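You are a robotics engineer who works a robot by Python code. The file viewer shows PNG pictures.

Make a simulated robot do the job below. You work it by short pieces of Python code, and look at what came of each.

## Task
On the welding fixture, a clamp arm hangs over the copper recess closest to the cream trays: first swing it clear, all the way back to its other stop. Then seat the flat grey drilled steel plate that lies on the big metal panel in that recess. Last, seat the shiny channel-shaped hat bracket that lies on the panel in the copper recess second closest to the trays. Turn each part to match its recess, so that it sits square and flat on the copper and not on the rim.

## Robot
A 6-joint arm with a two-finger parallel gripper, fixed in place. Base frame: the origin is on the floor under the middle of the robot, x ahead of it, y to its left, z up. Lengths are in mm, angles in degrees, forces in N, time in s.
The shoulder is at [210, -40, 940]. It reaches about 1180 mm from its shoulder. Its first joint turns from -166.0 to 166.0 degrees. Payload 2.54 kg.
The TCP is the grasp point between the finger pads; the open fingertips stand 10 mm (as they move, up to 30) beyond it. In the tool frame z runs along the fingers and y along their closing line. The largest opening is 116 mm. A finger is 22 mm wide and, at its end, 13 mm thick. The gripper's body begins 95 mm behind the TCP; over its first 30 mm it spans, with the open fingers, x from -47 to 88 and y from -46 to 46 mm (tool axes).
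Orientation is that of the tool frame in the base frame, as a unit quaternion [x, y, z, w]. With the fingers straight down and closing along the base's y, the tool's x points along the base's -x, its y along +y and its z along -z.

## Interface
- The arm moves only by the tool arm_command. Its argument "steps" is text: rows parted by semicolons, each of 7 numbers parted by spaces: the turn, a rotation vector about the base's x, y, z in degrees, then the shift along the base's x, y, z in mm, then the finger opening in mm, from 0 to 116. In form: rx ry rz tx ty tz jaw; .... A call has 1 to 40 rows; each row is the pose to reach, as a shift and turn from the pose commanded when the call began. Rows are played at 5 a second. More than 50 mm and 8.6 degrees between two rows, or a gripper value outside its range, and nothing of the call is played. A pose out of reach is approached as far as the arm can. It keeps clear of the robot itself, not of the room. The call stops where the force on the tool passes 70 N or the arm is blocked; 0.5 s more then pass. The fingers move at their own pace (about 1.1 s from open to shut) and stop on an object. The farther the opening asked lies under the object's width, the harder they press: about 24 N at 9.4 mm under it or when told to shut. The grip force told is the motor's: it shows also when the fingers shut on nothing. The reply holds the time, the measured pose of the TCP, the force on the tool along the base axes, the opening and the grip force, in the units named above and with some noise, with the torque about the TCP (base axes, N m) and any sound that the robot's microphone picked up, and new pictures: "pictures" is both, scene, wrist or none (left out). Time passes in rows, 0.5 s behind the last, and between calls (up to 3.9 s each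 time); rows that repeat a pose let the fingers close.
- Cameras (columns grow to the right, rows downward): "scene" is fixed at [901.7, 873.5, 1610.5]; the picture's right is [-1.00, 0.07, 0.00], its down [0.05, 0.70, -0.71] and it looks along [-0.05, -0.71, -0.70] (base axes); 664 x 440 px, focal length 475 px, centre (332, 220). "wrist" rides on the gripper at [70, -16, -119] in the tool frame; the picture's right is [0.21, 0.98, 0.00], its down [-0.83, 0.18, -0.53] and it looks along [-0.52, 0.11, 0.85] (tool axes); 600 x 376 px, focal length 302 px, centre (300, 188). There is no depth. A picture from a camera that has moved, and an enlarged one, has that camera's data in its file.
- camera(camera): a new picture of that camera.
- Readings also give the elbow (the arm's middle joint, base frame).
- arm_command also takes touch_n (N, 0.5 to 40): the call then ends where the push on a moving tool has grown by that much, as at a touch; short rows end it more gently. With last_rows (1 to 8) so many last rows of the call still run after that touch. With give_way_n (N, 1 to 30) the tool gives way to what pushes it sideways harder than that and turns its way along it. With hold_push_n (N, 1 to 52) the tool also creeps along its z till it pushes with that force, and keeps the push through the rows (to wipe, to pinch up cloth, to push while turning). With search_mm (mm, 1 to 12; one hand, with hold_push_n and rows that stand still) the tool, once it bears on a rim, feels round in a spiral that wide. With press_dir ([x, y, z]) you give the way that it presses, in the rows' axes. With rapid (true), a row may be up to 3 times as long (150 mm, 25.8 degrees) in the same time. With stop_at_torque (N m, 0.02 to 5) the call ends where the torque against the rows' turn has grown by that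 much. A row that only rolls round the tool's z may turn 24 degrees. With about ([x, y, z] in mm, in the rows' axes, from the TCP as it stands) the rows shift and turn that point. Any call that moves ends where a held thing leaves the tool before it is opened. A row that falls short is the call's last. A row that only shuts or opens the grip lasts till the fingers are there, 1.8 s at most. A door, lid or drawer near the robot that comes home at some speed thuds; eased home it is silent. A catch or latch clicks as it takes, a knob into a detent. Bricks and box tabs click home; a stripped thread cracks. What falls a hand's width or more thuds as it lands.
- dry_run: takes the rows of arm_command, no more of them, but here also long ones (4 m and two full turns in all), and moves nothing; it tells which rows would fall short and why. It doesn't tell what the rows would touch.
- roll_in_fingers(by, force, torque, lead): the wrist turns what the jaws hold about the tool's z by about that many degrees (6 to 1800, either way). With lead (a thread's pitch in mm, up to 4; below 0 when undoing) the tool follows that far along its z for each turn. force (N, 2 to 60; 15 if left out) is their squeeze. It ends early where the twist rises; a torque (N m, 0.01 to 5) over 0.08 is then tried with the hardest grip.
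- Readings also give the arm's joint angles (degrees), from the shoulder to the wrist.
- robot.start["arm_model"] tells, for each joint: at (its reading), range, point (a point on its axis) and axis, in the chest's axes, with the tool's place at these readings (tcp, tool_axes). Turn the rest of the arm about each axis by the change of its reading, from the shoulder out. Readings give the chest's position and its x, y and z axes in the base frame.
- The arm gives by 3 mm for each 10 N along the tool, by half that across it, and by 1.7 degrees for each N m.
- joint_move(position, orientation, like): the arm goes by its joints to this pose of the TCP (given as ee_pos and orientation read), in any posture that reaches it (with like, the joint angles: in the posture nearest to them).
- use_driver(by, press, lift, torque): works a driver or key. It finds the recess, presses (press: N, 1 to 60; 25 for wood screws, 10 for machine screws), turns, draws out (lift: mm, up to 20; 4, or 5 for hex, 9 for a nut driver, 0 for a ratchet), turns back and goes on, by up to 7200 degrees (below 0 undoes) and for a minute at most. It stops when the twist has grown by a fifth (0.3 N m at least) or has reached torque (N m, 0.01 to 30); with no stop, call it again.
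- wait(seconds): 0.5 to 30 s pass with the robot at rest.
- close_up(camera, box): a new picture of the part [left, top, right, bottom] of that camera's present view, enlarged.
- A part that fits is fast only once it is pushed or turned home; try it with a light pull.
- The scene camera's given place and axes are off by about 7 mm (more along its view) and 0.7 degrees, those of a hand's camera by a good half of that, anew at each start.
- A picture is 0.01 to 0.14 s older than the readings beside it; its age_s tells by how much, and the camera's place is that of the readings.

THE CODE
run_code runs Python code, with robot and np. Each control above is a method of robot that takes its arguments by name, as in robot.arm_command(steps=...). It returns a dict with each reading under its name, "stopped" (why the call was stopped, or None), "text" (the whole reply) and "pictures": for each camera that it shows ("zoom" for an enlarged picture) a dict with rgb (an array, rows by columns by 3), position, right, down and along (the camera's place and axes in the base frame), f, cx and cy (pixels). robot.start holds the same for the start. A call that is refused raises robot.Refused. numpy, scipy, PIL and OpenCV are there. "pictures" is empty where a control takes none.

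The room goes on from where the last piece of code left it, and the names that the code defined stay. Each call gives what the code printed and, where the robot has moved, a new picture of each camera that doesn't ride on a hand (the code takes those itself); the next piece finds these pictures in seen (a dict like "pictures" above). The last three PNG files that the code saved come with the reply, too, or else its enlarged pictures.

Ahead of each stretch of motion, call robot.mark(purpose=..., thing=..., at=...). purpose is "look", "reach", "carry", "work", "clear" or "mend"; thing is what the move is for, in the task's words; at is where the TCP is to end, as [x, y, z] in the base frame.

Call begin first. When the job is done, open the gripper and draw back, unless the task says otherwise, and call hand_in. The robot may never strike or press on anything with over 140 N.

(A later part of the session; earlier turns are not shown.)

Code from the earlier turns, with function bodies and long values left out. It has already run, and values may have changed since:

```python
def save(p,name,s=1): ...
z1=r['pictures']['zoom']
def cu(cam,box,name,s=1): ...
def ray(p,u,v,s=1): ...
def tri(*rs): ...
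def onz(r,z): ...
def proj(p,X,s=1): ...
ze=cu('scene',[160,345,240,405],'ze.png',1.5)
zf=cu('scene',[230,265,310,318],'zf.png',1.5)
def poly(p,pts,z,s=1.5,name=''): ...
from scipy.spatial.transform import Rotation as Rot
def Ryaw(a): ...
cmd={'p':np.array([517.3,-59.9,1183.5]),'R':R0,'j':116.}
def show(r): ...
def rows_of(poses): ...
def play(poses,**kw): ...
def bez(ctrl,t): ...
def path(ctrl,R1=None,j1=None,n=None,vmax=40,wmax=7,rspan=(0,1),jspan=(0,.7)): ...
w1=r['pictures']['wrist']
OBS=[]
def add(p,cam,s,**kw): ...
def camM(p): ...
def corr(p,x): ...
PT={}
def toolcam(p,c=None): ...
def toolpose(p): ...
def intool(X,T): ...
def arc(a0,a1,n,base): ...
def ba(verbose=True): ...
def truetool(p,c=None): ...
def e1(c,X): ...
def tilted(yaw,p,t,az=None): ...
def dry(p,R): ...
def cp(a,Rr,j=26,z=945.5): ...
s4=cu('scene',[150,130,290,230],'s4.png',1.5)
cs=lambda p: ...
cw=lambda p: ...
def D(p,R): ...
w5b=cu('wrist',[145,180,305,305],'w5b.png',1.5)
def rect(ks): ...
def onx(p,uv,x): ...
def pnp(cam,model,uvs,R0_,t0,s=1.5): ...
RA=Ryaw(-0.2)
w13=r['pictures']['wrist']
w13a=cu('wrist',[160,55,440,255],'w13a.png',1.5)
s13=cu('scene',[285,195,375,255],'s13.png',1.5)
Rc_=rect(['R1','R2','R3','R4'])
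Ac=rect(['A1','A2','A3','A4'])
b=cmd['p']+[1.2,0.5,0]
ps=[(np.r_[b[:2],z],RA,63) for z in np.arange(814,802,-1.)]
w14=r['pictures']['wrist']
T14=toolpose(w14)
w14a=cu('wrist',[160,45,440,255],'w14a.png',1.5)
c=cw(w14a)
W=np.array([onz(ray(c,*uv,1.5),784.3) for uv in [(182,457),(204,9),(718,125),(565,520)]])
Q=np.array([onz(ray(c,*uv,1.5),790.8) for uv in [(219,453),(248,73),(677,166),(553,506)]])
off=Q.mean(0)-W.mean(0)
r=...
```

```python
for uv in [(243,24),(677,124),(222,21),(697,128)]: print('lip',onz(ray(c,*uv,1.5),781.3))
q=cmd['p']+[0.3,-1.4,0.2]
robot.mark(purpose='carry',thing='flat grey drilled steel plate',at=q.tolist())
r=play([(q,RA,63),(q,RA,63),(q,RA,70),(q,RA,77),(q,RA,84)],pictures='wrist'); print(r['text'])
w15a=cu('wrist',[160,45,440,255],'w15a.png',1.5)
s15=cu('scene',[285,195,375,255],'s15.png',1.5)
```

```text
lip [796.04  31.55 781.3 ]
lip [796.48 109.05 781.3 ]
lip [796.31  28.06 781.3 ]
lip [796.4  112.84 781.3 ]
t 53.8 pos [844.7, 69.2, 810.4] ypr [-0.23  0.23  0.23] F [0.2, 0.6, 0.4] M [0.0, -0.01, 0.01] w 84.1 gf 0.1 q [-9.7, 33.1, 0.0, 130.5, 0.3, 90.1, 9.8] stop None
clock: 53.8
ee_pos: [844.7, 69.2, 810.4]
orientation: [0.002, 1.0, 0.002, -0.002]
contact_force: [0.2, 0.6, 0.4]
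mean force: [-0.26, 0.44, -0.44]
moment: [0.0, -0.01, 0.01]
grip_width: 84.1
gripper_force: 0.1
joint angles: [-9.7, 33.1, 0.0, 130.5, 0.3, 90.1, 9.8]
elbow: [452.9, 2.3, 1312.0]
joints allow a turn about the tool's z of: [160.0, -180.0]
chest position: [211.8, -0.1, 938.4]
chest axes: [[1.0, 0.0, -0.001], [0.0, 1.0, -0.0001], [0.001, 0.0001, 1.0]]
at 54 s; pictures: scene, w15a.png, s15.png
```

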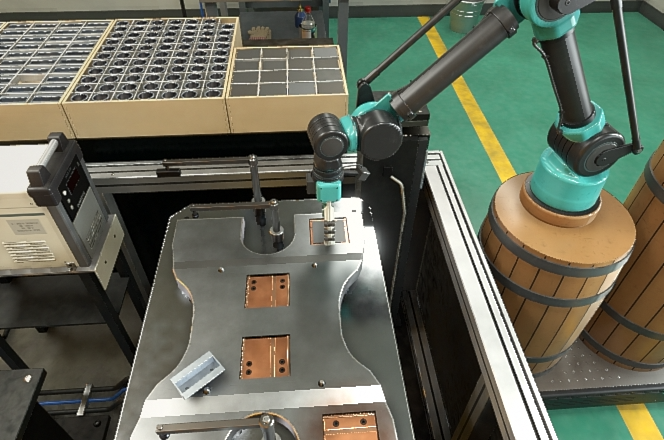

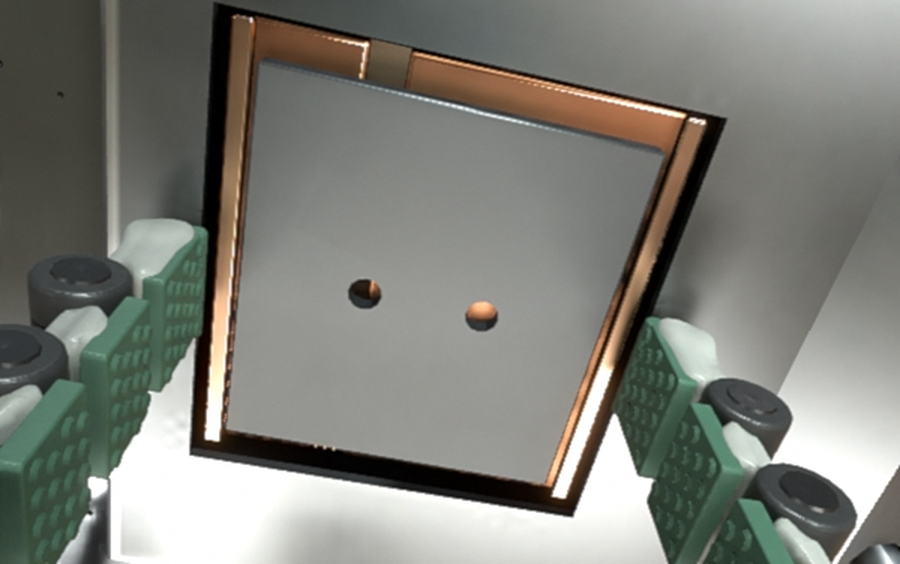

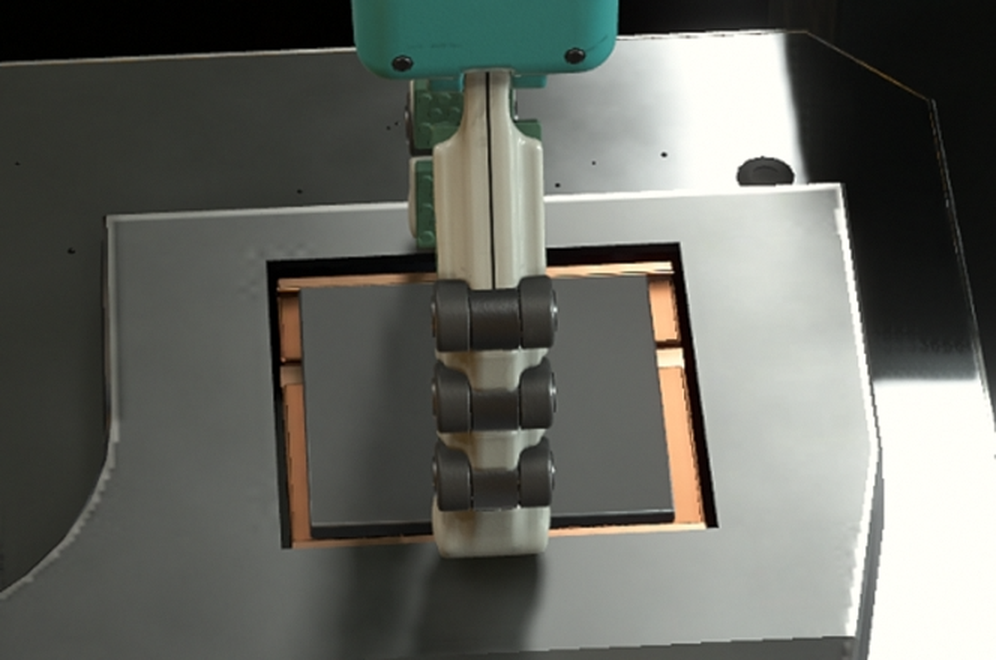

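```python
add(w15a,'w',1.5,S1=(227,431),S2=(260,63),S3=(664,155),S4=(545,483),A1=(189,454),A2=(214,2),A3=(728,118),A4=(573,517))
add(s15,'s',1.5,S1=(299,289),S2=(648,275),S3=(674,511),S4=(309,526))
ba(False); rect(['S1','S2','S3','S4']); print([PT[k][2] for k in ('As1','As2','As3','As4')])
Hc=rect(['H1','H2','H3','H4']); Bc=rect(['B1','B2','B3','B4'])
print('pin base',onz(ray(cs(ze),572,506,1.5),792.6),'top',onz(ray(cs(ze),563,483,1.5),801))
c=cw(w5b)
for uv in [(522,38),(542,34),(722,404),(739,401),(321,528),(339,523)]: print('B lip',onz(ray(c,*uv,1.5),789.7))
c=cs(zf)
for uv in [(221,144),(242,144),(709,120),(731,119)]: print('B lip s',onz(ray(c,*uv,1.5),789.7))
t1=cu('scene',[0,10,200,145],'t1.png',1.5)
t2=cu('scene',[240,270,295,310],'t2.png',1.5)
t3=cu('scene',[165,347,230,402],'t3.png',1.5)
```

```text
cal [ 0.67  1.76  0.18  0.11  0.37 -0.23] [ 6.09 -1.29 -2.77  0.15 -0.08  0.3 ] sd [1.86 2.83 2.78 0.1  0.1  0.08 0.3  1.76 2.88 0.07 0.07 0.09]
views [[ 0.12 -0.21  0.17  0.05  0.    0.03]
 [ 0.03  0.24 -0.35  0.04  0.09 -0.03]
 [-0.48  0.13 -0.6   0.09 -0.05  0.01]
 [ 0.35  0.3   0.14 -0.04  0.   -0.  ]
 [-0.08  0.04  0.1  -0.12 -0.01 -0.08]
 [ 0.31 -0.19  0.01 -0.01  0.01  0.02]
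 [-0.46  0.28  0.12 -0.02 -0.02  0.03]
 [-0.45 -1.08  0.14  0.03 -0.05  0.05]]
rms 0.3842563705395665 [('piv2', 's', [-0.2, 1.9])]
['S1', 'S2', 'S3', 'S4'] centre [842.79  70.07 782.12]
   [881.74  33.22 782.3 ] len 78.8 ang 179.6
   [802.95  33.75 782.03] len 73.4 ang 89.3
   [803.9  107.12 782.19] len 78.7 ang -0.7
   [882.58 106.2  781.97] len 73.0 ang -90.7
[np.float64(777.8819477017677), np.float64(777.9970608575702), np.float64(777.948686285196), np.float64(778.0058556162619)]
['H1', 'H2', 'H3', 'H4'] centre [1104.01  441.96  812.87]
   [1088.57  396.43  813.07] len 51.2 ang 129.0
   [1056.37  436.24  813.12] len 81.1 ang 39.1
   [1119.26  487.4   812.79] len 51.3 ang -50.6
   [1151.84  447.8   812.48] len 81.5 ang -140.9
['B1', 'B2', 'B3', 'B4'] centre [985.4  246.07 792.78]
   [1032.17  201.56  792.72] len 93.8 ang 179.9
   [938.32 201.8  792.76] len 88.8 ang 89.7
   [938.77 290.59 792.91] len 93.6 ang -0.1
   [1032.33  290.35  792.74] len 88.8 ang -90.1
pin base [1089.52  464.49  792.6 ] top [1089.47  464.67  801.  ]
B lip [1027.    288.75  789.7 ]
B lip [1030.29  288.21  789.7 ]
B lip [1026.6   204.63  789.7 ]
B lip [1029.83  204.1   789.7 ]
B lip [940.86 204.84 789.7 ]
B lip [944.82 204.7  789.7 ]
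B lip s [1030.14  204.08  789.7 ]
B lip s [1026.45  204.34  789.7 ]
B lip s [944.36 204.59 789.7 ]
B lip s [940.48 204.63 789.7 ]
at 54 s; pictures: t1.png, t2.png, t3.png
```

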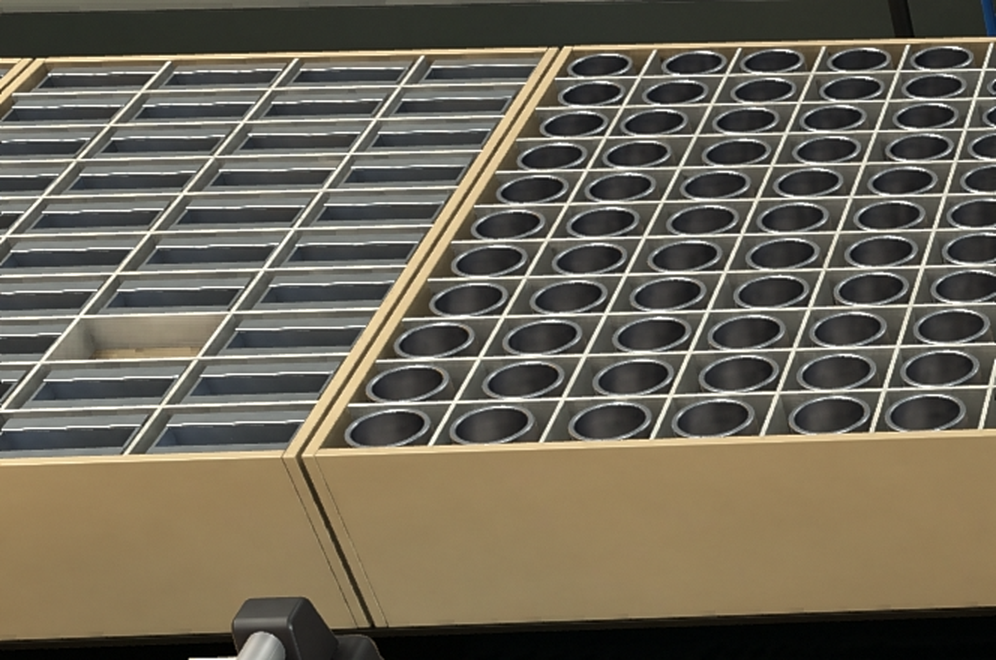

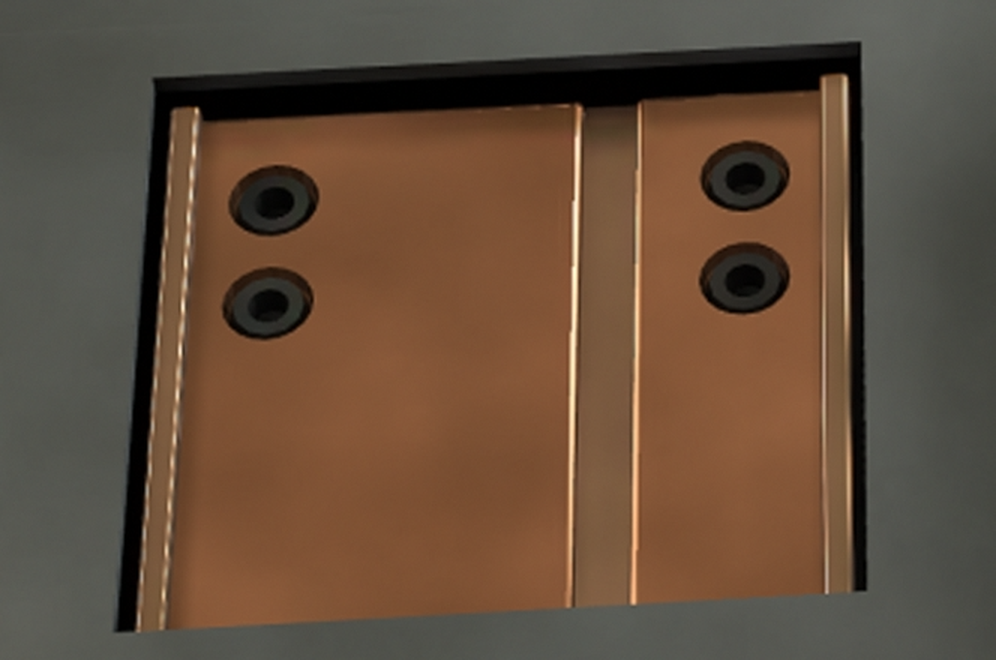

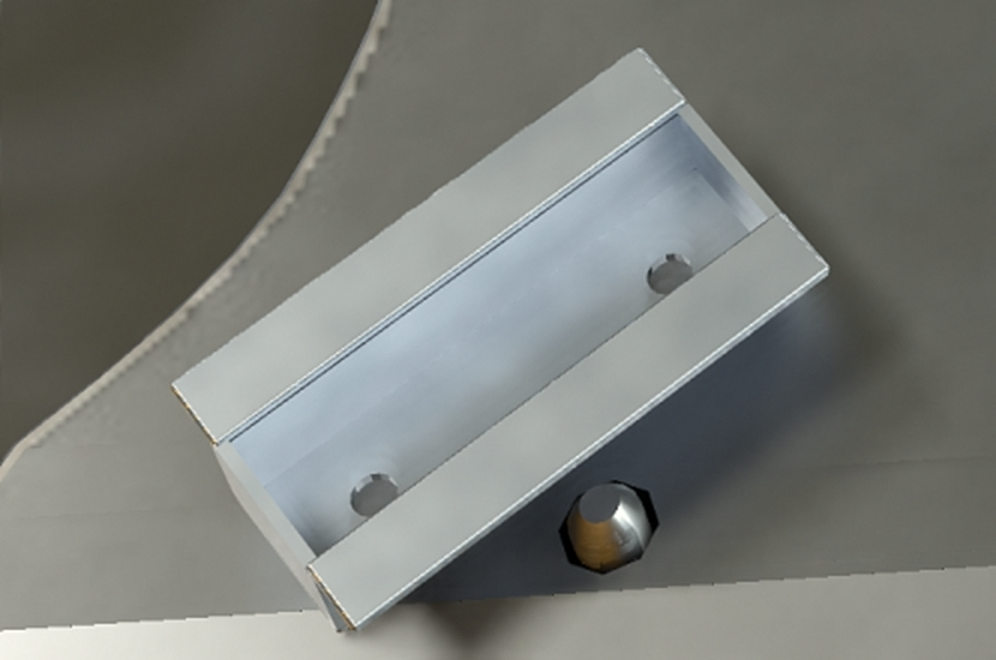

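```python
ah=39.15; uh=np.array([np.cos(np.radians(ah)),np.sin(np.radians(ah)),0])
for t in (20,21,22,23,24):
    Rh=tilted(ah,Hc,t,ah); zh_=Rh.apply([0,0,1]); gh=np.r_[Hc[:2],803.3]-2*uh-27.4*zh_; print(t,gh,D(gh,Rh),D(gh-30*zh_,Rh),D(gh+[0,0,20],Rh))
t=22; Rh=tilted(ah,Hc,t,ah); zh_=Rh.apply([0,0,1]); gh=np.r_[Hc[:2],803.3]-2*uh-27.4*zh_
up=cmd['p']+[0,4,30]
psu=path([cmd['p']+[0,0,20],up],n=3)
keep=dict(cmd); cmd.update(p=up)
ps=path([[845,130,890],[930,320,910],gh-75*zh_,gh-24*zh_],Rh,68,rspan=(0,.85)); cmd.update(keep)
print(len(ps),max(D(p,R) for p,R,_ in ps),robot.dry_run(steps=rows_of(psu+ps))['text'])
```

```text
20 [1095.19  434.79  829.05] 929.1481680428452 923.2757527160882 931.9266113667205
21 [1094.85  434.5   828.88] 924.6141879973428 918.2088770378095 927.3703084383817
22 [1094.5   434.22  828.7 ] 920.1015255377251 913.1627229737436 922.8333612176191
23 [1094.16  433.94  828.52] 915.6118805899561 908.1391858309369 918.3174487946386
24 [1093.82  433.67  828.33] 911.1469710699585 903.1401859615743 913.8242687718648
18 914.475964890509 every row is in reach
at 54 s; pictures: scene
```

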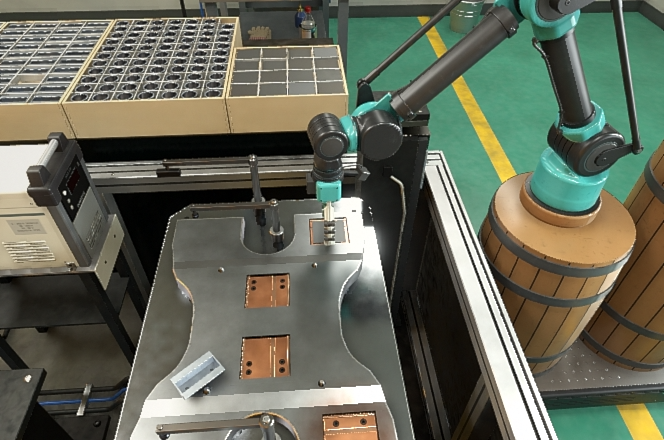

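```python
t=20.5; Rh=tilted(ah,Hc,t,ah); zh_=Rh.apply([0,0,1]); gh=np.r_[Hc[:2],803.3]-2*uh-27.4*zh_
robot.mark(purpose='clear',thing='flat grey drilled steel plate',at=up.tolist())
r=play(psu)
ps=path([[845,130,890],[930,320,910],gh-75*zh_,gh-22*zh_],Rh,68,rspan=(0,.85))
robot.mark(purpose='reach',thing='shiny channel-shaped hat bracket',at=gh.tolist())
r=play(ps,pictures='wrist'); w16=r['pictures']['wrist']; save(w16,'w16.png',1.5); T16=toolpose(w16); print(T16[0],cmd['p'],intool(Hc,T16),(Rh.inv()*Rot.from_matrix(T16[1])).as_rotvec(degrees=True))
w16a=cu('wrist',[190,45,400,215],'w16a.png',1.5)
s16=cu('scene',[155,320,255,405],'s16.png',1.5)
for k in ['H1','H2','H3','H4']: print(k,proj(cw(w16a),PT[k],1.5))
```

```text
t 54.7 pos [844.8, 71.2, 840.2] ypr [-0.11  0.23  0.23] F [-0.7, 0.5, -0.3] M [-0.01, 0.0, 0.02] w 84.1 gf 0.0 q [-9.8, 30.9, 0.0, 126.6, 0.3, 90.2, 10.0] stop None
t 59.4 pos [1090.0, 428.0, 850.4] ypr [ 39.19 -20.3   -0.01] F [0.4, 0.2, -0.6] M [-0.02, -0.04, 0.0] w 68.7 gf 0.0 q [-27.0, 69.7, 0.0, 91.6, 4.4, 70.0, -13.0] stop None
[1088.96  428.95  849.71] [1089.04  429.78  849.57] [-5.8   0.69 41.46] [ 0.16  0.1  -0.11]
H1 [308.49 151.84]
H2 [646.25 226.15]
H3 [518.03 521.99]
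H4 [279.43 478.73]
at 59 s; pictures: scene, w16.png, w16a.png, s16.png
```

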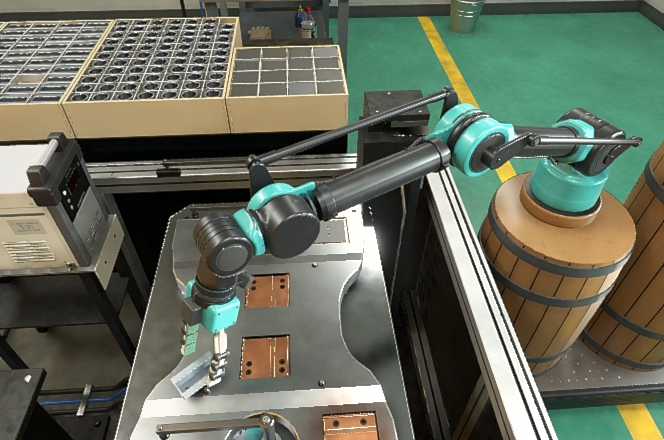

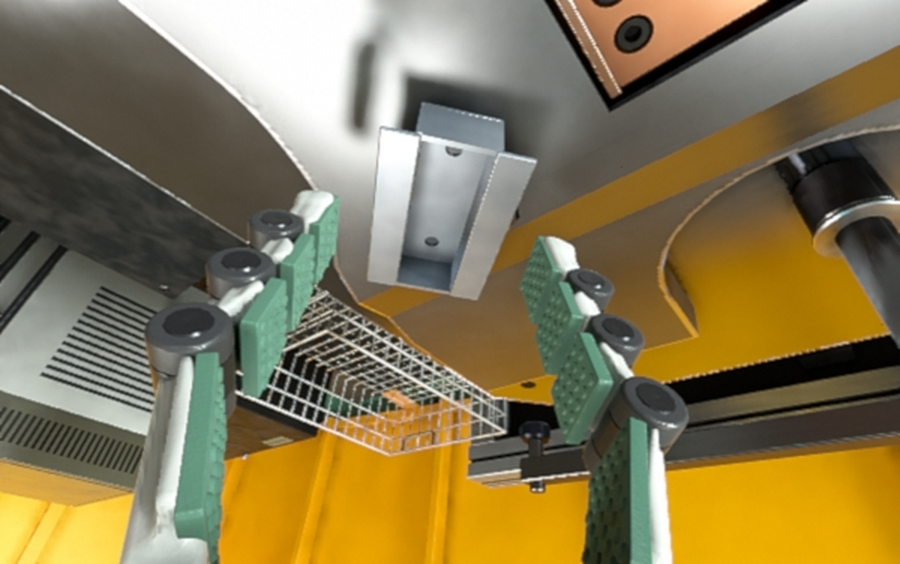

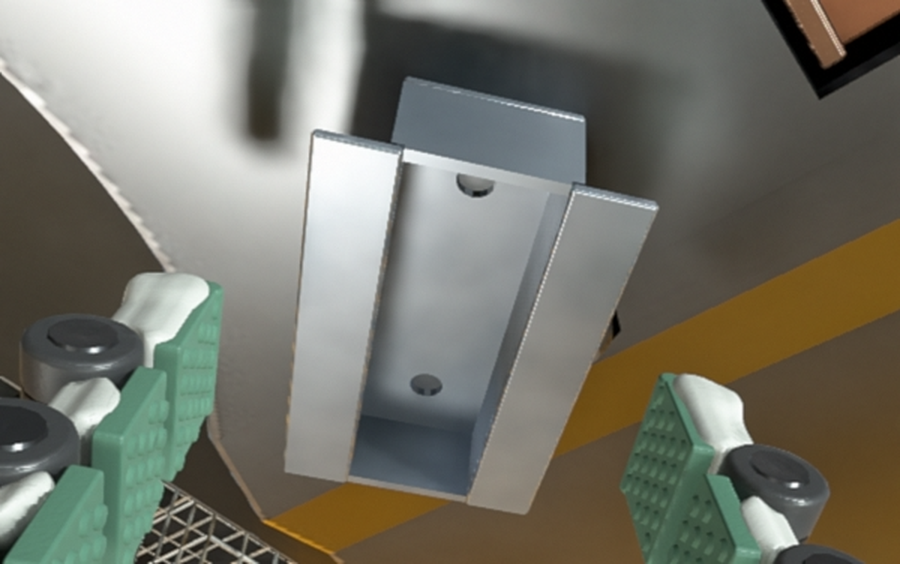

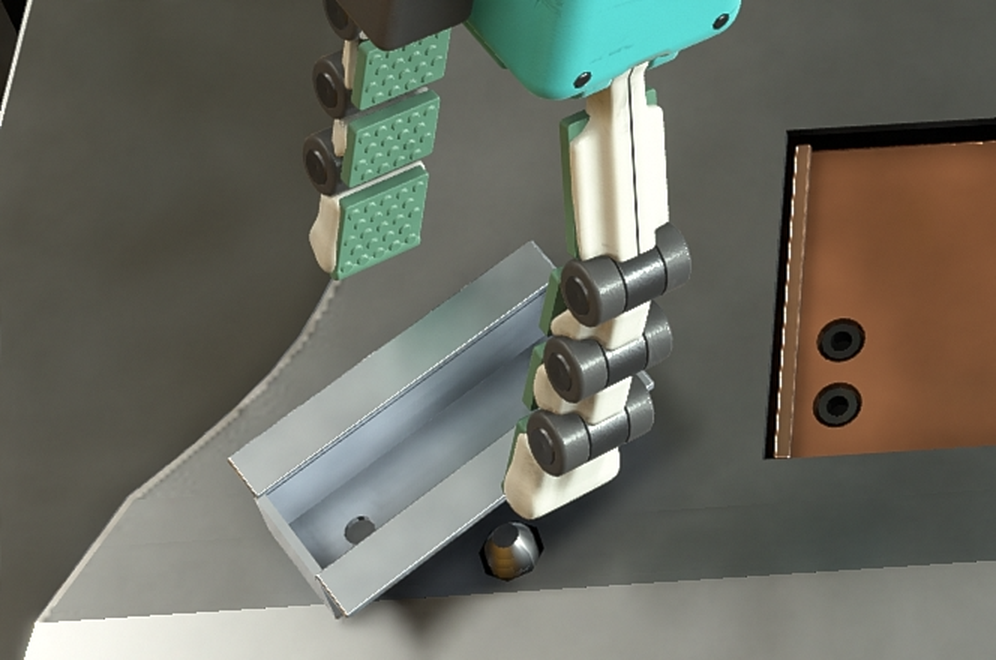

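```python
add(w16a,'w',1.5,H1=(312,133),H2=(659,208),H3=(527,515),H4=(284,471),C4=(818,99))
add(s16,'s',1.5,C4=(764,459),Cs=(837,403)); add(w16,'w',1.5,Cs=(634,35))
ba(False)
Hc=rect(['H1','H2','H3','H4']); Bc=rect(['B1','B2','B3','B4']); T16=truetool(w16); print(T16[0],intool(Hc,T16),PT['C4'])
print(onz(ray(cw(w16a),406,75,1.5),Bc[2]),onz(ray(cw(w16a),586,116,1.5),Bc[2]))
print(intool(PT['F1'],truetool(w1)))
pin=onz(ray(cs(s16),510,551,1.5),Bc[2])+[0,0,8.4]; print(pin,intool(pin,T16))
for k in ['H1','H2','H3','H4']: print(intool(PT[k],T16))
```

```text
cal [ 1.5   4.02  4.59  0.07  0.32 -0.28] [ 5.9  -3.33  1.31  0.18 -0.07  0.26] sd [1.7  2.64 1.66 0.1  0.09 0.07 0.28 1.51 2.06 0.07 0.07 0.08]
views [[-0.12 -0.21  0.26  0.03  0.01  0.02]
 [ 0.13  0.04 -0.35  0.03  0.11 -0.03]
 [-0.56 -0.01 -0.69  0.1  -0.06  0.  ]
 [ 0.45  0.23  0.05 -0.03  0.02 -0.01]
 [-0.32  0.32  0.12 -0.14 -0.02 -0.09]
 [ 0.3  -0.01 -0.   -0.02  0.02  0.01]
 [-0.45  0.18 -0.06 -0.02 -0.02  0.03]
 [-0.45 -1.18 -0.05  0.03 -0.04  0.05]
 [-0.46  0.13  0.67  0.02 -0.07  0.05]]
rms 0.3952665351184891 [('piv2', 's', [-0.2, 1.8])]
['H1', 'H2', 'H3', 'H4'] centre [1103.36  441.66  808.68]
   [1088.14  396.02  808.78] len 51.4 ang 129.2
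   [1055.67  435.87  808.85] len 81.1 ang 39.2
   [1118.47  487.17  808.73] len 51.3 ang -50.4
   [1151.15  447.6   808.34] len 81.4 ang -140.7
['B1', 'B2', 'B3', 'B4'] centre [985.14 245.9  788.57]
   [1031.92  201.5   788.49] len 93.7 ang 179.9
   [938.17 201.63 788.53] len 88.7 ang 89.8
   [938.51 290.31 788.72] len 93.5 ang -0.1
   [1031.98  290.17  788.53] len 88.7 ang -90.0
[1089.83  428.99  849.41] [-3.14  1.44 44.62] [1032.46  445.89  789.16]
[1081.22  404.64  788.57] [1062.83  427.25  788.57]
[ 10.51 -21.84  31.27]
[1089.21  464.09  796.97] [-2.07 27.8  56.61]
[ 34.91 -24.38  30.46]
[34.88 27.02 30.21]
[-41.09  27.22  58.57]
[-41.27 -24.11  59.23]
at 59 s; pictures: none, as the robot has not moved
```

```python
g3=cmd['p']+Rh.apply([0,1.0,21.0])
robot.mark(purpose='reach',thing='shiny channel-shaped hat bracket',at=g3.tolist())
r=play(path([g3],j1=62,n=6),touch_n=4,pictures='wrist'); w17=r['pictures']['wrist']; T17=toolpose(w17); print(intool(Hc,T17))
if r['stopped'] is None:
    r=play([(g3,Rh,54),(g3,Rh,41)],pictures='wrist'); w17=r['pictures']['wrist']; T17=toolpose(w17); print(intool(Hc,T17))
w17a=cu('wrist',[190,60,400,230],'w17a.png',1.5)
s17=cu('scene',[155,325,255,410],'s17.png',1.5)
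```

```text
t 60.9 pos [1095.1, 434.8, 832.5] ypr [ 39.15 -20.28  -0.  ] F [0.0, 0.5, -0.1] M [0.0, -0.02, 0.01] w 61.7 gf 0.2 q [-27.2, 72.6, 0.0, 91.4, 4.3, 70.1, -12.8] stop None
[-3.09 -0.46 23.51]
t 61.9 pos [1095.0, 434.7, 833.0] ypr [ 39.16 -20.48   0.18] F [0.5, 0.3, 1.6] M [0.03, -0.06, -0.01] w 51.6 gf 24.5 q [-27.1, 72.3, 0.0, 91.7, 4.7, 69.9, -12.9] stop None
[-4.44  0.86 24.81]
at 62 s; pictures: scene, w17a.png, s17.png
```

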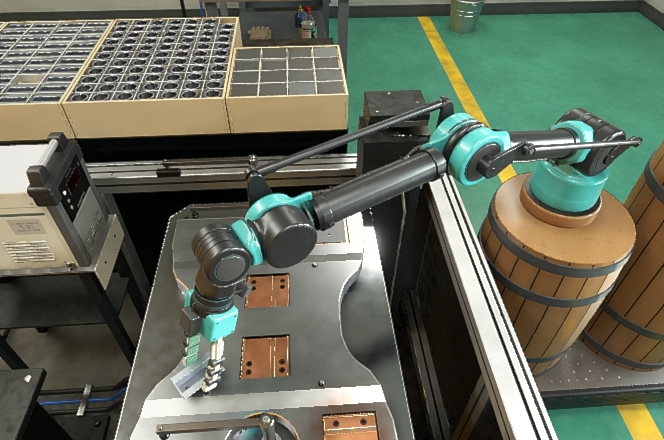

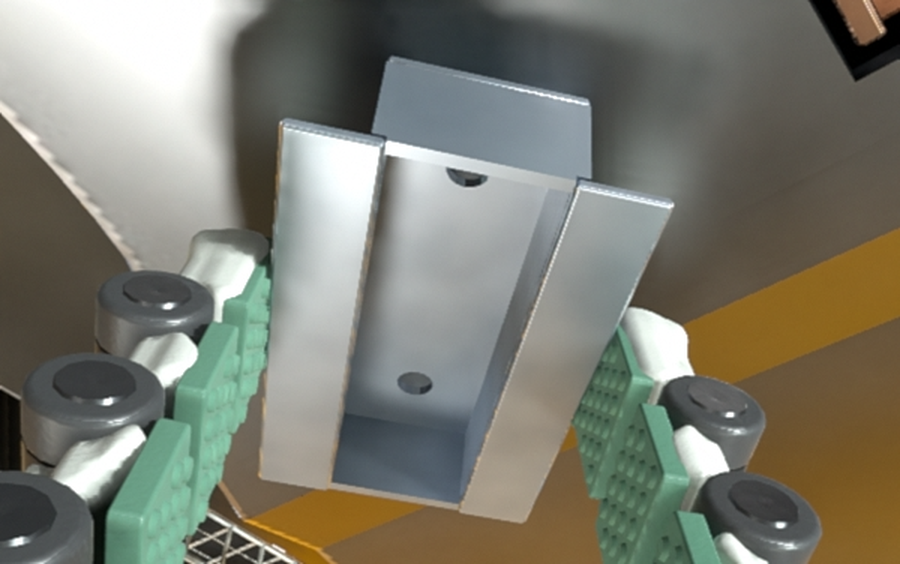

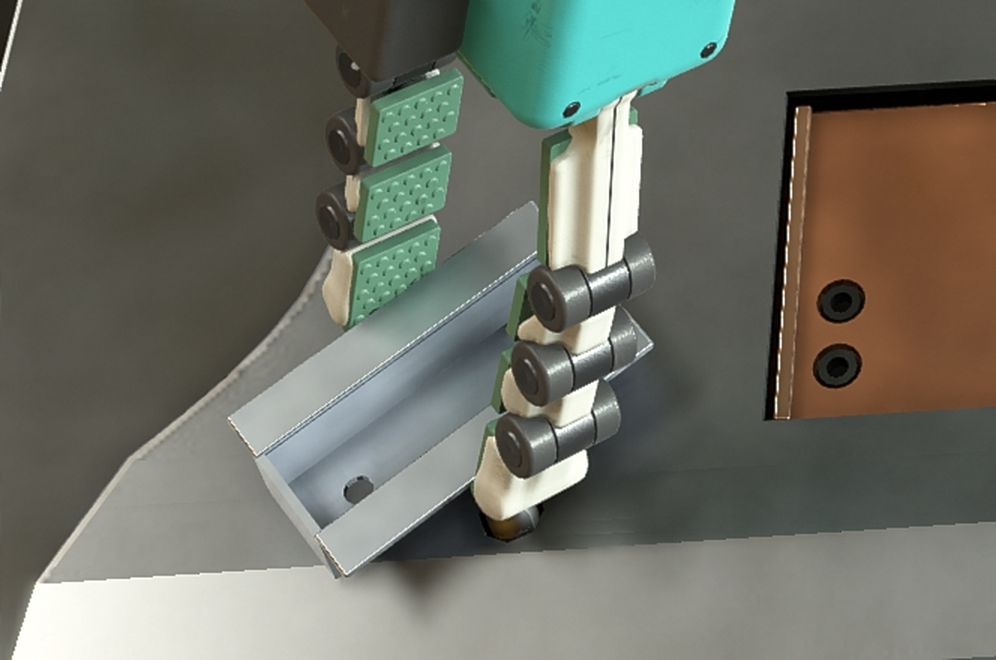

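```python
HM={'H1':[40.65,-25.7,0],'H2':[40.65,25.7,0],'H3':[-40.65,25.7,0],'H4':[-40.65,-25.7,0],'b1':[40.65,-14.6,20.1],'b2':[40.65,14.6,20.1]}
th,Rth,e=pnp(toolcam(w17a),list(HM.values()),[(279,122),(675,207),(526,523),(259,479),(388,55),(591,100)],Rot.from_euler('y',20.5,degrees=True),[-3,0,24]); print(th,Rth.as_rotvec(degrees=True),e)
Rin=Rot.from_matrix(T17[1]).inv()*Ryaw(39.25); print(Rin.as_rotvec(degrees=True))
RB=tilted(89.9,Bc,20.6,89.9)
pB=np.r_[Bc[:2],802.4]-RB.apply(th); print(pB)
ps=path([g3+[0,0,34],g3+[-12,-18,36],pB+[10,25,34],pB+[0,0,11]],RB,n=18,rspan=(.15,.9))
print([np.round(p-g3) .tolist() for p,_,_ in ps[:6]],max(D(p,R) for p,R,_ in ps))
tx=robot.dry_run(steps=rows_of(ps))['text']; print(tx)
if tx.startswith('every'):
    robot.mark(purpose='carry',thing='shiny channel-shaped hat bracket',at=pB.tolist())
    r=play(ps,pictures='wrist'); w18=r['pictures']['wrist']; T18=toolpose(w18); print(T18[0]); save(w18,'w18.png',1.5)
    w18a=cu('wrist',[160,45,440,235],'w18a.png',1.5)
    s18=cu('scene',[215,245,320,320],'s18.png',1.5)
```

```text
[-3.42  0.09 23.9 ] [-0.39 20.68 -0.22] 1.4556617367425275
[ 0.17 20.38 -0.19]
[985.21 234.29 823.57]
[[-0.0, -0.0, 2.0], [-0.0, -1.0, 8.0], [-3.0, -4.0, 17.0], [-8.0, -14.0, 24.0], [-16.0, -27.0, 27.0], [-24.0, -42.0, 29.0]] 926.9191677203675
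every row is in reach
t 66.3 pos [985.4, 232.8, 836.2] ypr [ 89.91 -20.7    0.02] F [0.9, 0.0, -0.8] M [0.0, 0.02, 0.0] w 51.6 gf 24.0 q [-13.6, 49.2, 0.0, 114.4, 20.3, 85.1, -77.2] stop None
[985.36 234.68 835.45]
at 66 s; pictures: scene, w18.png, w18a.png, s18.png
```

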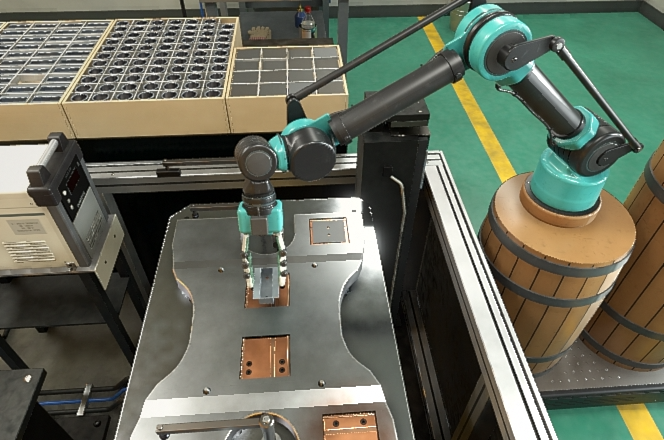

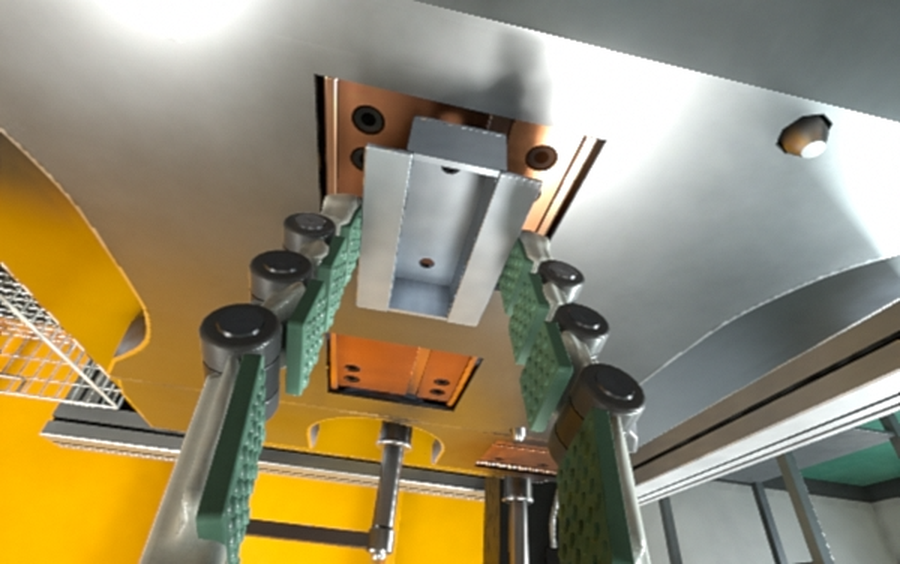

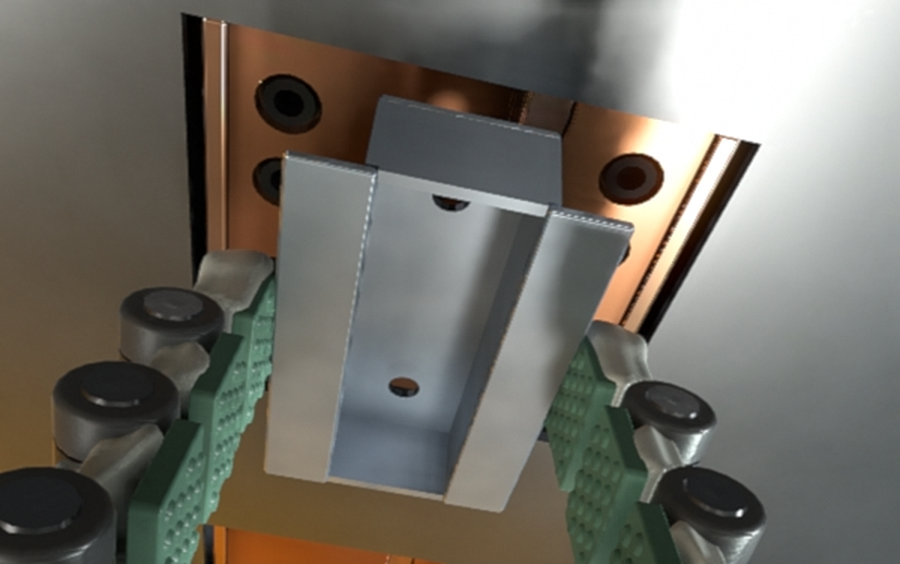

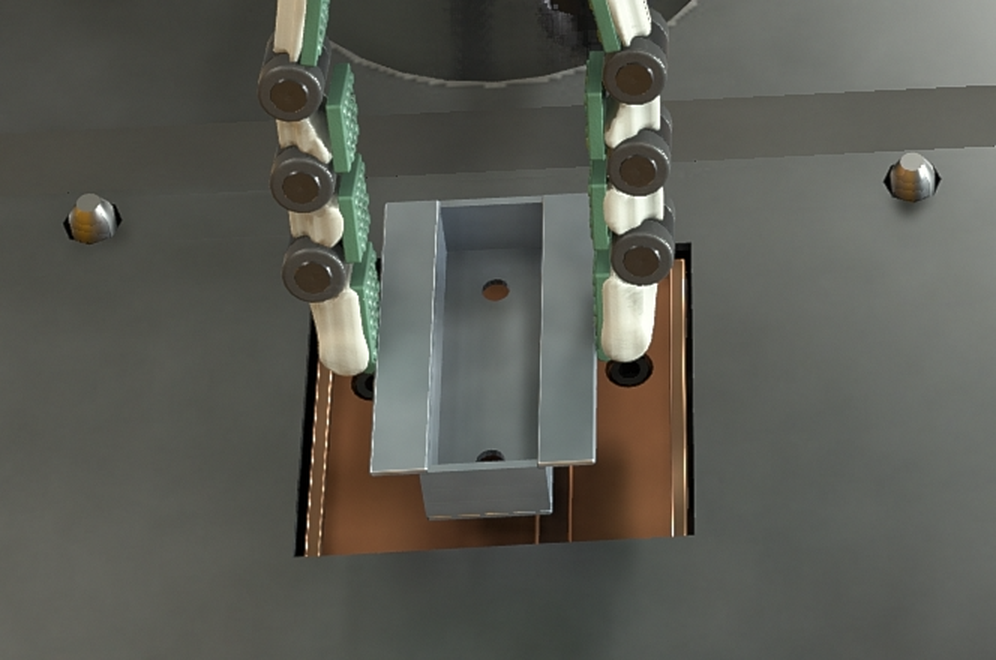

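```python
add(w18a,'w',1.5,B1=(180,12),B2=(761,144),Bs1=(289,103),Bs3=(631,178),U1=(283,154),U2=(634,230),U3=(503,512),U4=(265,472))
add(s18,'s',1.5,U1=(385,203),U2=(595,193),U3=(595,462),U4=(369,472))
OBS[:]=[o for o in OBS if not(o[0]=='U2')]
ba(False)
PT['U2']=PT['U1']+PT['U3']-PT['U4']
Uc=rect(['U1','U2','U3','U4']); Bc=rect(['B1','B2','B3','B4']); print(Bc-Uc,PT['Bs1'])
```

```text
cal [ 2.17  2.29  3.42  0.06  0.29 -0.31] [ 5.9  -2.2  -0.59  0.19 -0.07  0.24] sd [1.65 2.38 1.52 0.1  0.09 0.07 0.28 1.31 1.67 0.07 0.07 0.08]
views [[-0.1  -0.1   0.32  0.03  0.01  0.02]
 [ 0.15  0.01 -0.36  0.03  0.11 -0.03]
 [-0.76  0.02 -0.63  0.1  -0.05  0.  ]
 [ 0.47  0.22  0.03 -0.03  0.02 -0.01]
 [-0.51  0.37  0.15 -0.14 -0.03 -0.1 ]
 [ 0.23 -0.05 -0.05 -0.02  0.02  0.  ]
 [-0.43  0.2  -0.09 -0.02 -0.02  0.02]
 [-0.42 -1.17 -0.09  0.03 -0.04  0.04]
 [-0.36  0.52  0.97 -0.   -0.06  0.05]
 [-0.08 -0.63 -0.3   0.03 -0.03  0.02]]
rms 0.39596838660805095 [('piv2', 's', [-0.2, 1.8])]
['U1', 'U2', 'U3', 'U4'] centre [985.61 245.07 815.41]
   [1011.54  204.38  815.34] len 51.8 ang 179.6
   [959.73 204.73 814.95] len 81.0 ang 90.0
   [959.67 285.76 815.48] len 51.8 ang -0.4
   [1011.48  285.4   815.87] len 81.0 ang -90.0
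['B1', 'B2', 'B3', 'B4'] centre [984.92 245.89 790.86]
   [1031.76  201.52  790.77] len 93.7 ang 179.9
   [938.01 201.64 790.87] len 88.6 ang 89.9
   [938.23 290.25 791.  ] len 93.4 ang -0.1
   [1031.67  290.15  790.79] len 88.6 ang -89.9
[ -0.68   0.83 -24.56] [1015.89  217.85  784.15]
at 66 s; pictures: none, as the robot has not moved
```

```python
b=cmd['p']+[-0.3,0.5,0]; z0=b[2]
ps=[(np.r_[b[:2],z0-d],RB,41) for d in [2,4,6,7.5,9,10,11,12,13,14,15]]
r=play(ps,touch_n=3.5,pictures='wrist'); w19=r['pictures']['wrist']; T19=toolpose(w19); print(T19[0],T19[0]-T18[0])
w19a=cu('wrist',[160,35,440,235],'w19a.png',1.5)
s19=cu('scene',[225,255,310,315],'s19.png',1.5)
```

```text
clock: 68.6
ee_pos: [983.6, 234.0, 824.8]
orientation: [-0.695, 0.696, 0.126, 0.128]
contact_force: [0.1, 0.0, -0.2]
moment: [-0.04, 0.01, 0.01]
grip_width: 51.6
gripper_force: 23.9
joint angles: [-13.6, 49.9, 0.0, 115.6, 20.2, 85.1, -77.2]
elbow: [542.8, 39.1, 1226.1]
joints allow a turn about the tool's z of: [250.0, -90.0]
chest position: [211.1, 0.5, 939.5]
chest axes: [[1.0, 0.0, -0.0011], [0.0, 1.0, -0.0004], [0.0011, 0.0004, 1.0]]
stopped in row 9: the force on the tool changed by as much as was asked; the commanded pose now lies on the row's line, as far along as the tool got
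t 68.6 pos [983.6, 234.0, 824.8] ypr [ 89.95 -20.7   -0.15] F [0.1, 0.0, -0.2] M [-0.04, 0.01, 0.01] w 51.6 gf 23.9 q [-13.6, 49.9, 0.0, 115.6, 20.2, 85.1, -77.2] stop stopped in row 9: the force on the tool changed by as much as was asked; the commanded pose now lies on the row's line, as far along as the tool got
[985.29 233.43 823.64] [ -0.08  -1.25 -11.81]
at 69 s; pictures: scene, w19a.png, s19.png
```

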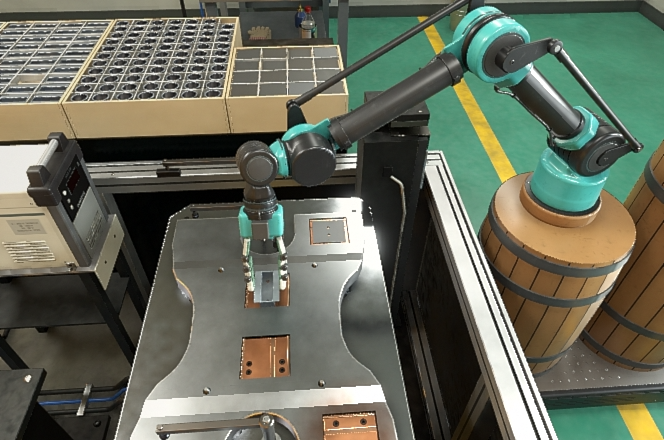

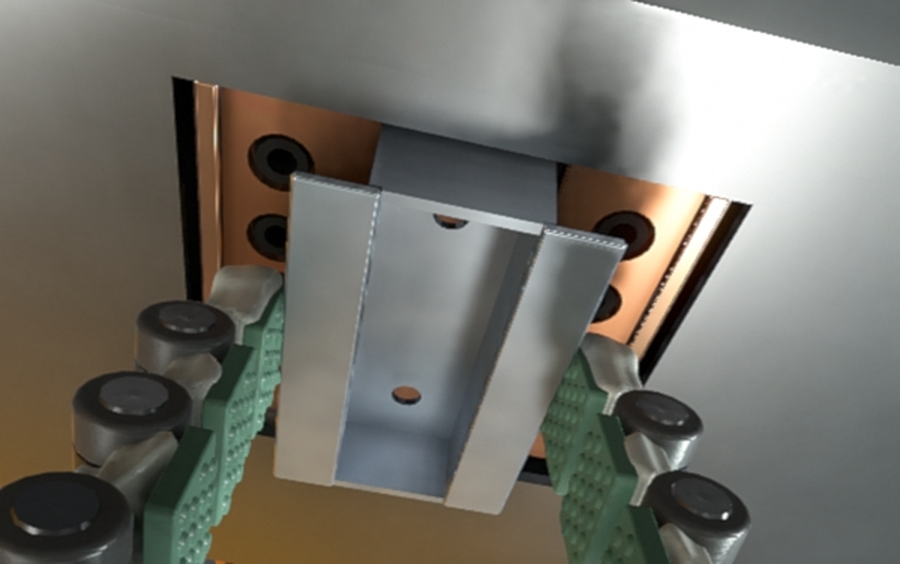

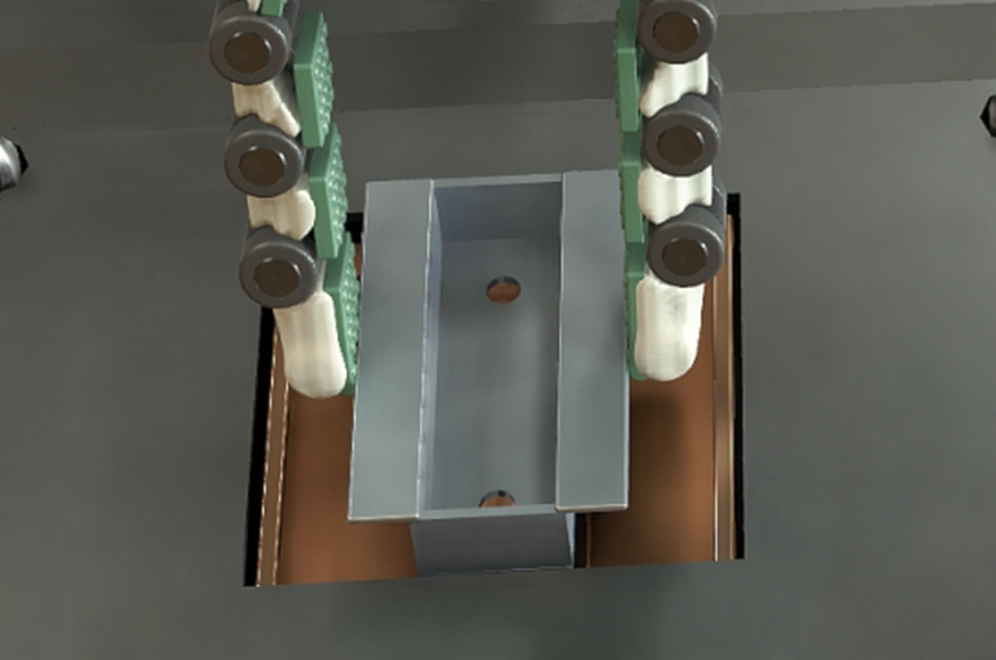

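```python
cmd.update(p=np.r_[b[:2],823.4],R=RB)
q=cmd['p'].copy(); end=np.array([900,215,990.])
robot.mark(purpose='clear',thing='shiny channel-shaped hat bracket',at=end.tolist())
ps=[(q,RB,52),(q,RB,61)]
cmd['j']=61
ps+=path([q+[0,0,70],q+[-5,0,130],end],j1=72,n=10,jspan=(.15,.7))
r=play(ps,pictures='wrist'); w20=r['pictures']['wrist']; save(w20,'w20.png',1.5); print(r['text'])
s20=cu('scene',[235,260,305,313],'s20.png',1.5)
s21=cu('scene',[145,140,375,290],'s21.png',1.5)
```

```text
t 71.7 pos [900.0, 215.4, 991.8] ypr [ 89.85 -20.38   0.36] F [0.6, 0.0, -0.2] M [-0.03, -0.05, -0.03] w 73.2 gf 0.0 q [-13.8, 30.9, 0.0, 104.5, 19.9, 85.4, -76.9] stop None
clock: 71.7
ee_pos: [900.0, 215.4, 991.8]
orientation: [-0.695, 0.696, 0.127, 0.123]
contact_force: [0.6, 0.0, -0.2]
moment: [-0.03, -0.05, -0.03]
grip_width: 73.2
gripper_force: 0.0
joint angles: [-13.8, 30.9, 0.0, 104.5, 19.9, 85.4, -76.9]
elbow: [433.1, 15.2, 1322.2]
joints allow a turn about the tool's z of: [250.0, -90.0]
chest position: [210.9, 0.4, 939.5]
chest axes: [[1.0, 0.0, -0.001], [0.0, 1.0, -0.0003], [0.001, 0.0003, 1.0]]
at 72 s; pictures: scene, w20.png, s20.png, s21.png
```

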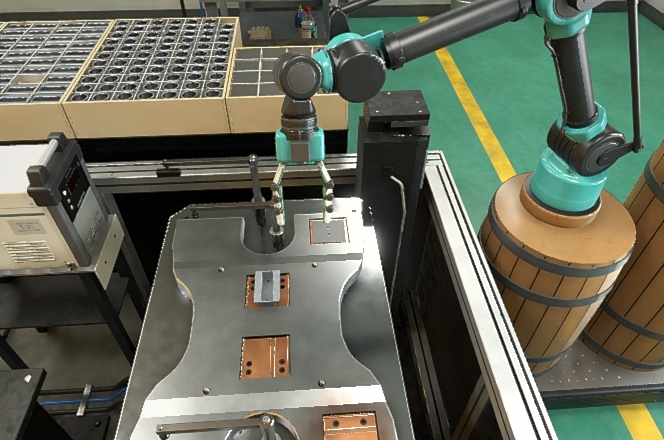

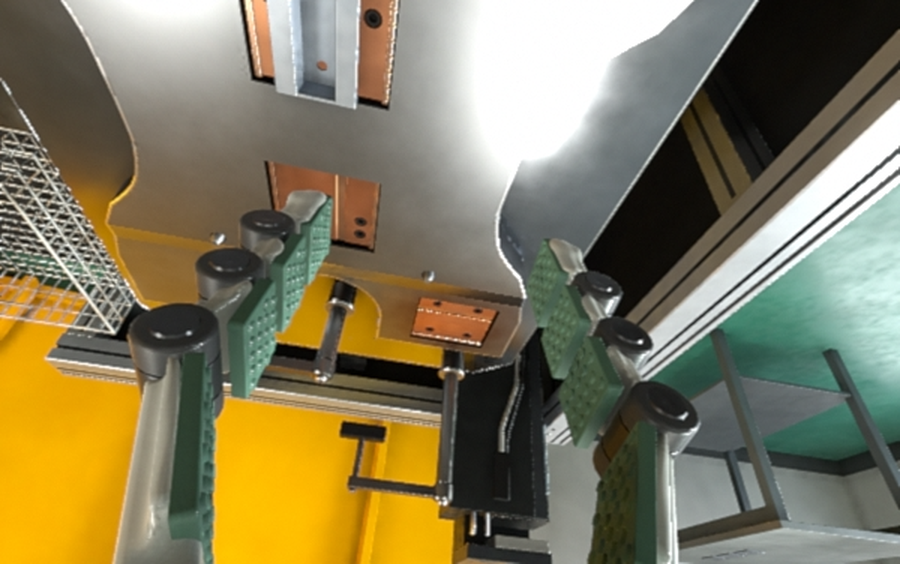

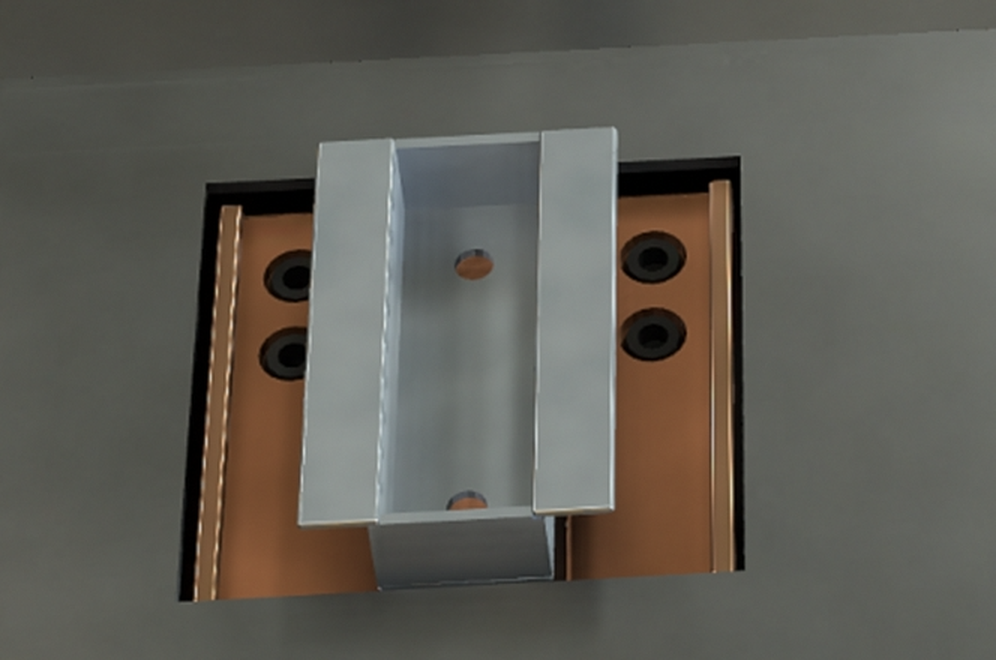

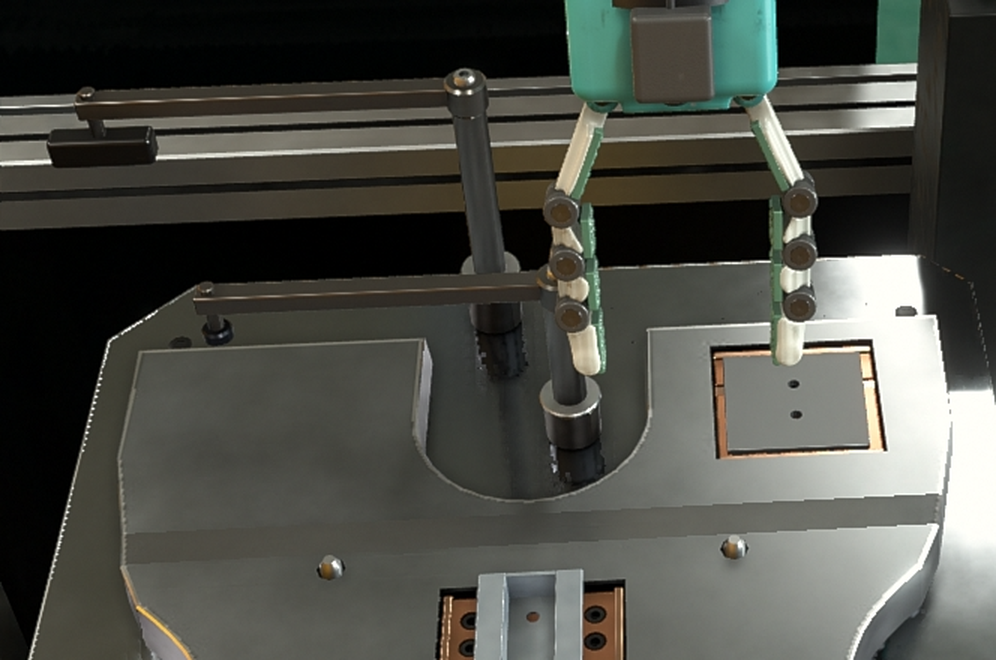

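```python
poly(cs(s20),[(319,142),(617,126),(614,510),(298,523)],Bc[2]+13.7,name='hat')
print(tri(ray(cs(s20),614,510,1.5),ray(cw(w20),357,108,1.5)),tri(ray(cs(s20),298,523,1.5),ray(cw(w20),277,92,1.5)),Bc)
for p,uv,pv in [(s4,(135,198),(710,169)),(s21,(86,92),(464,74))]:
    a=onz(ray(cs(p),*uv,1.5),PT['tipb'][2])-PT['piv']; print('clamp',np.degrees(np.arctan2(a[1],a[0])))
print('other arm tip',onz(ray(cs(z1),104,190),884),onz(ray(cs(s21),205,287,1.5),884))
```

```text
hat centre [984.9  245.17 804.56]
   [1010.71  204.58  804.56] len 51.7 ang -179.9
   [959.02 204.45 804.56] len 81.8 ang 90.0
   [959.06 286.27 804.56] len 51.8 ang -1.0
   [1010.82  285.37  804.56] len 80.8 ang -90.1
(array([958.4, 284.9, 802.5]), array([0.8, 0.8])) (array([1010.3,  285. ,  803.8]), array([0.6, 0.6])) [984.92 245.89 790.86]
clamp 0.5767471030729112
clamp 0.606394926196528
other arm tip [1148.9    68.38  884.  ] [1148.76   69.26  884.  ]
at 72 s; pictures: none, as the robot has not moved
```

Request:
hand_in()

```text
Handed in.
```

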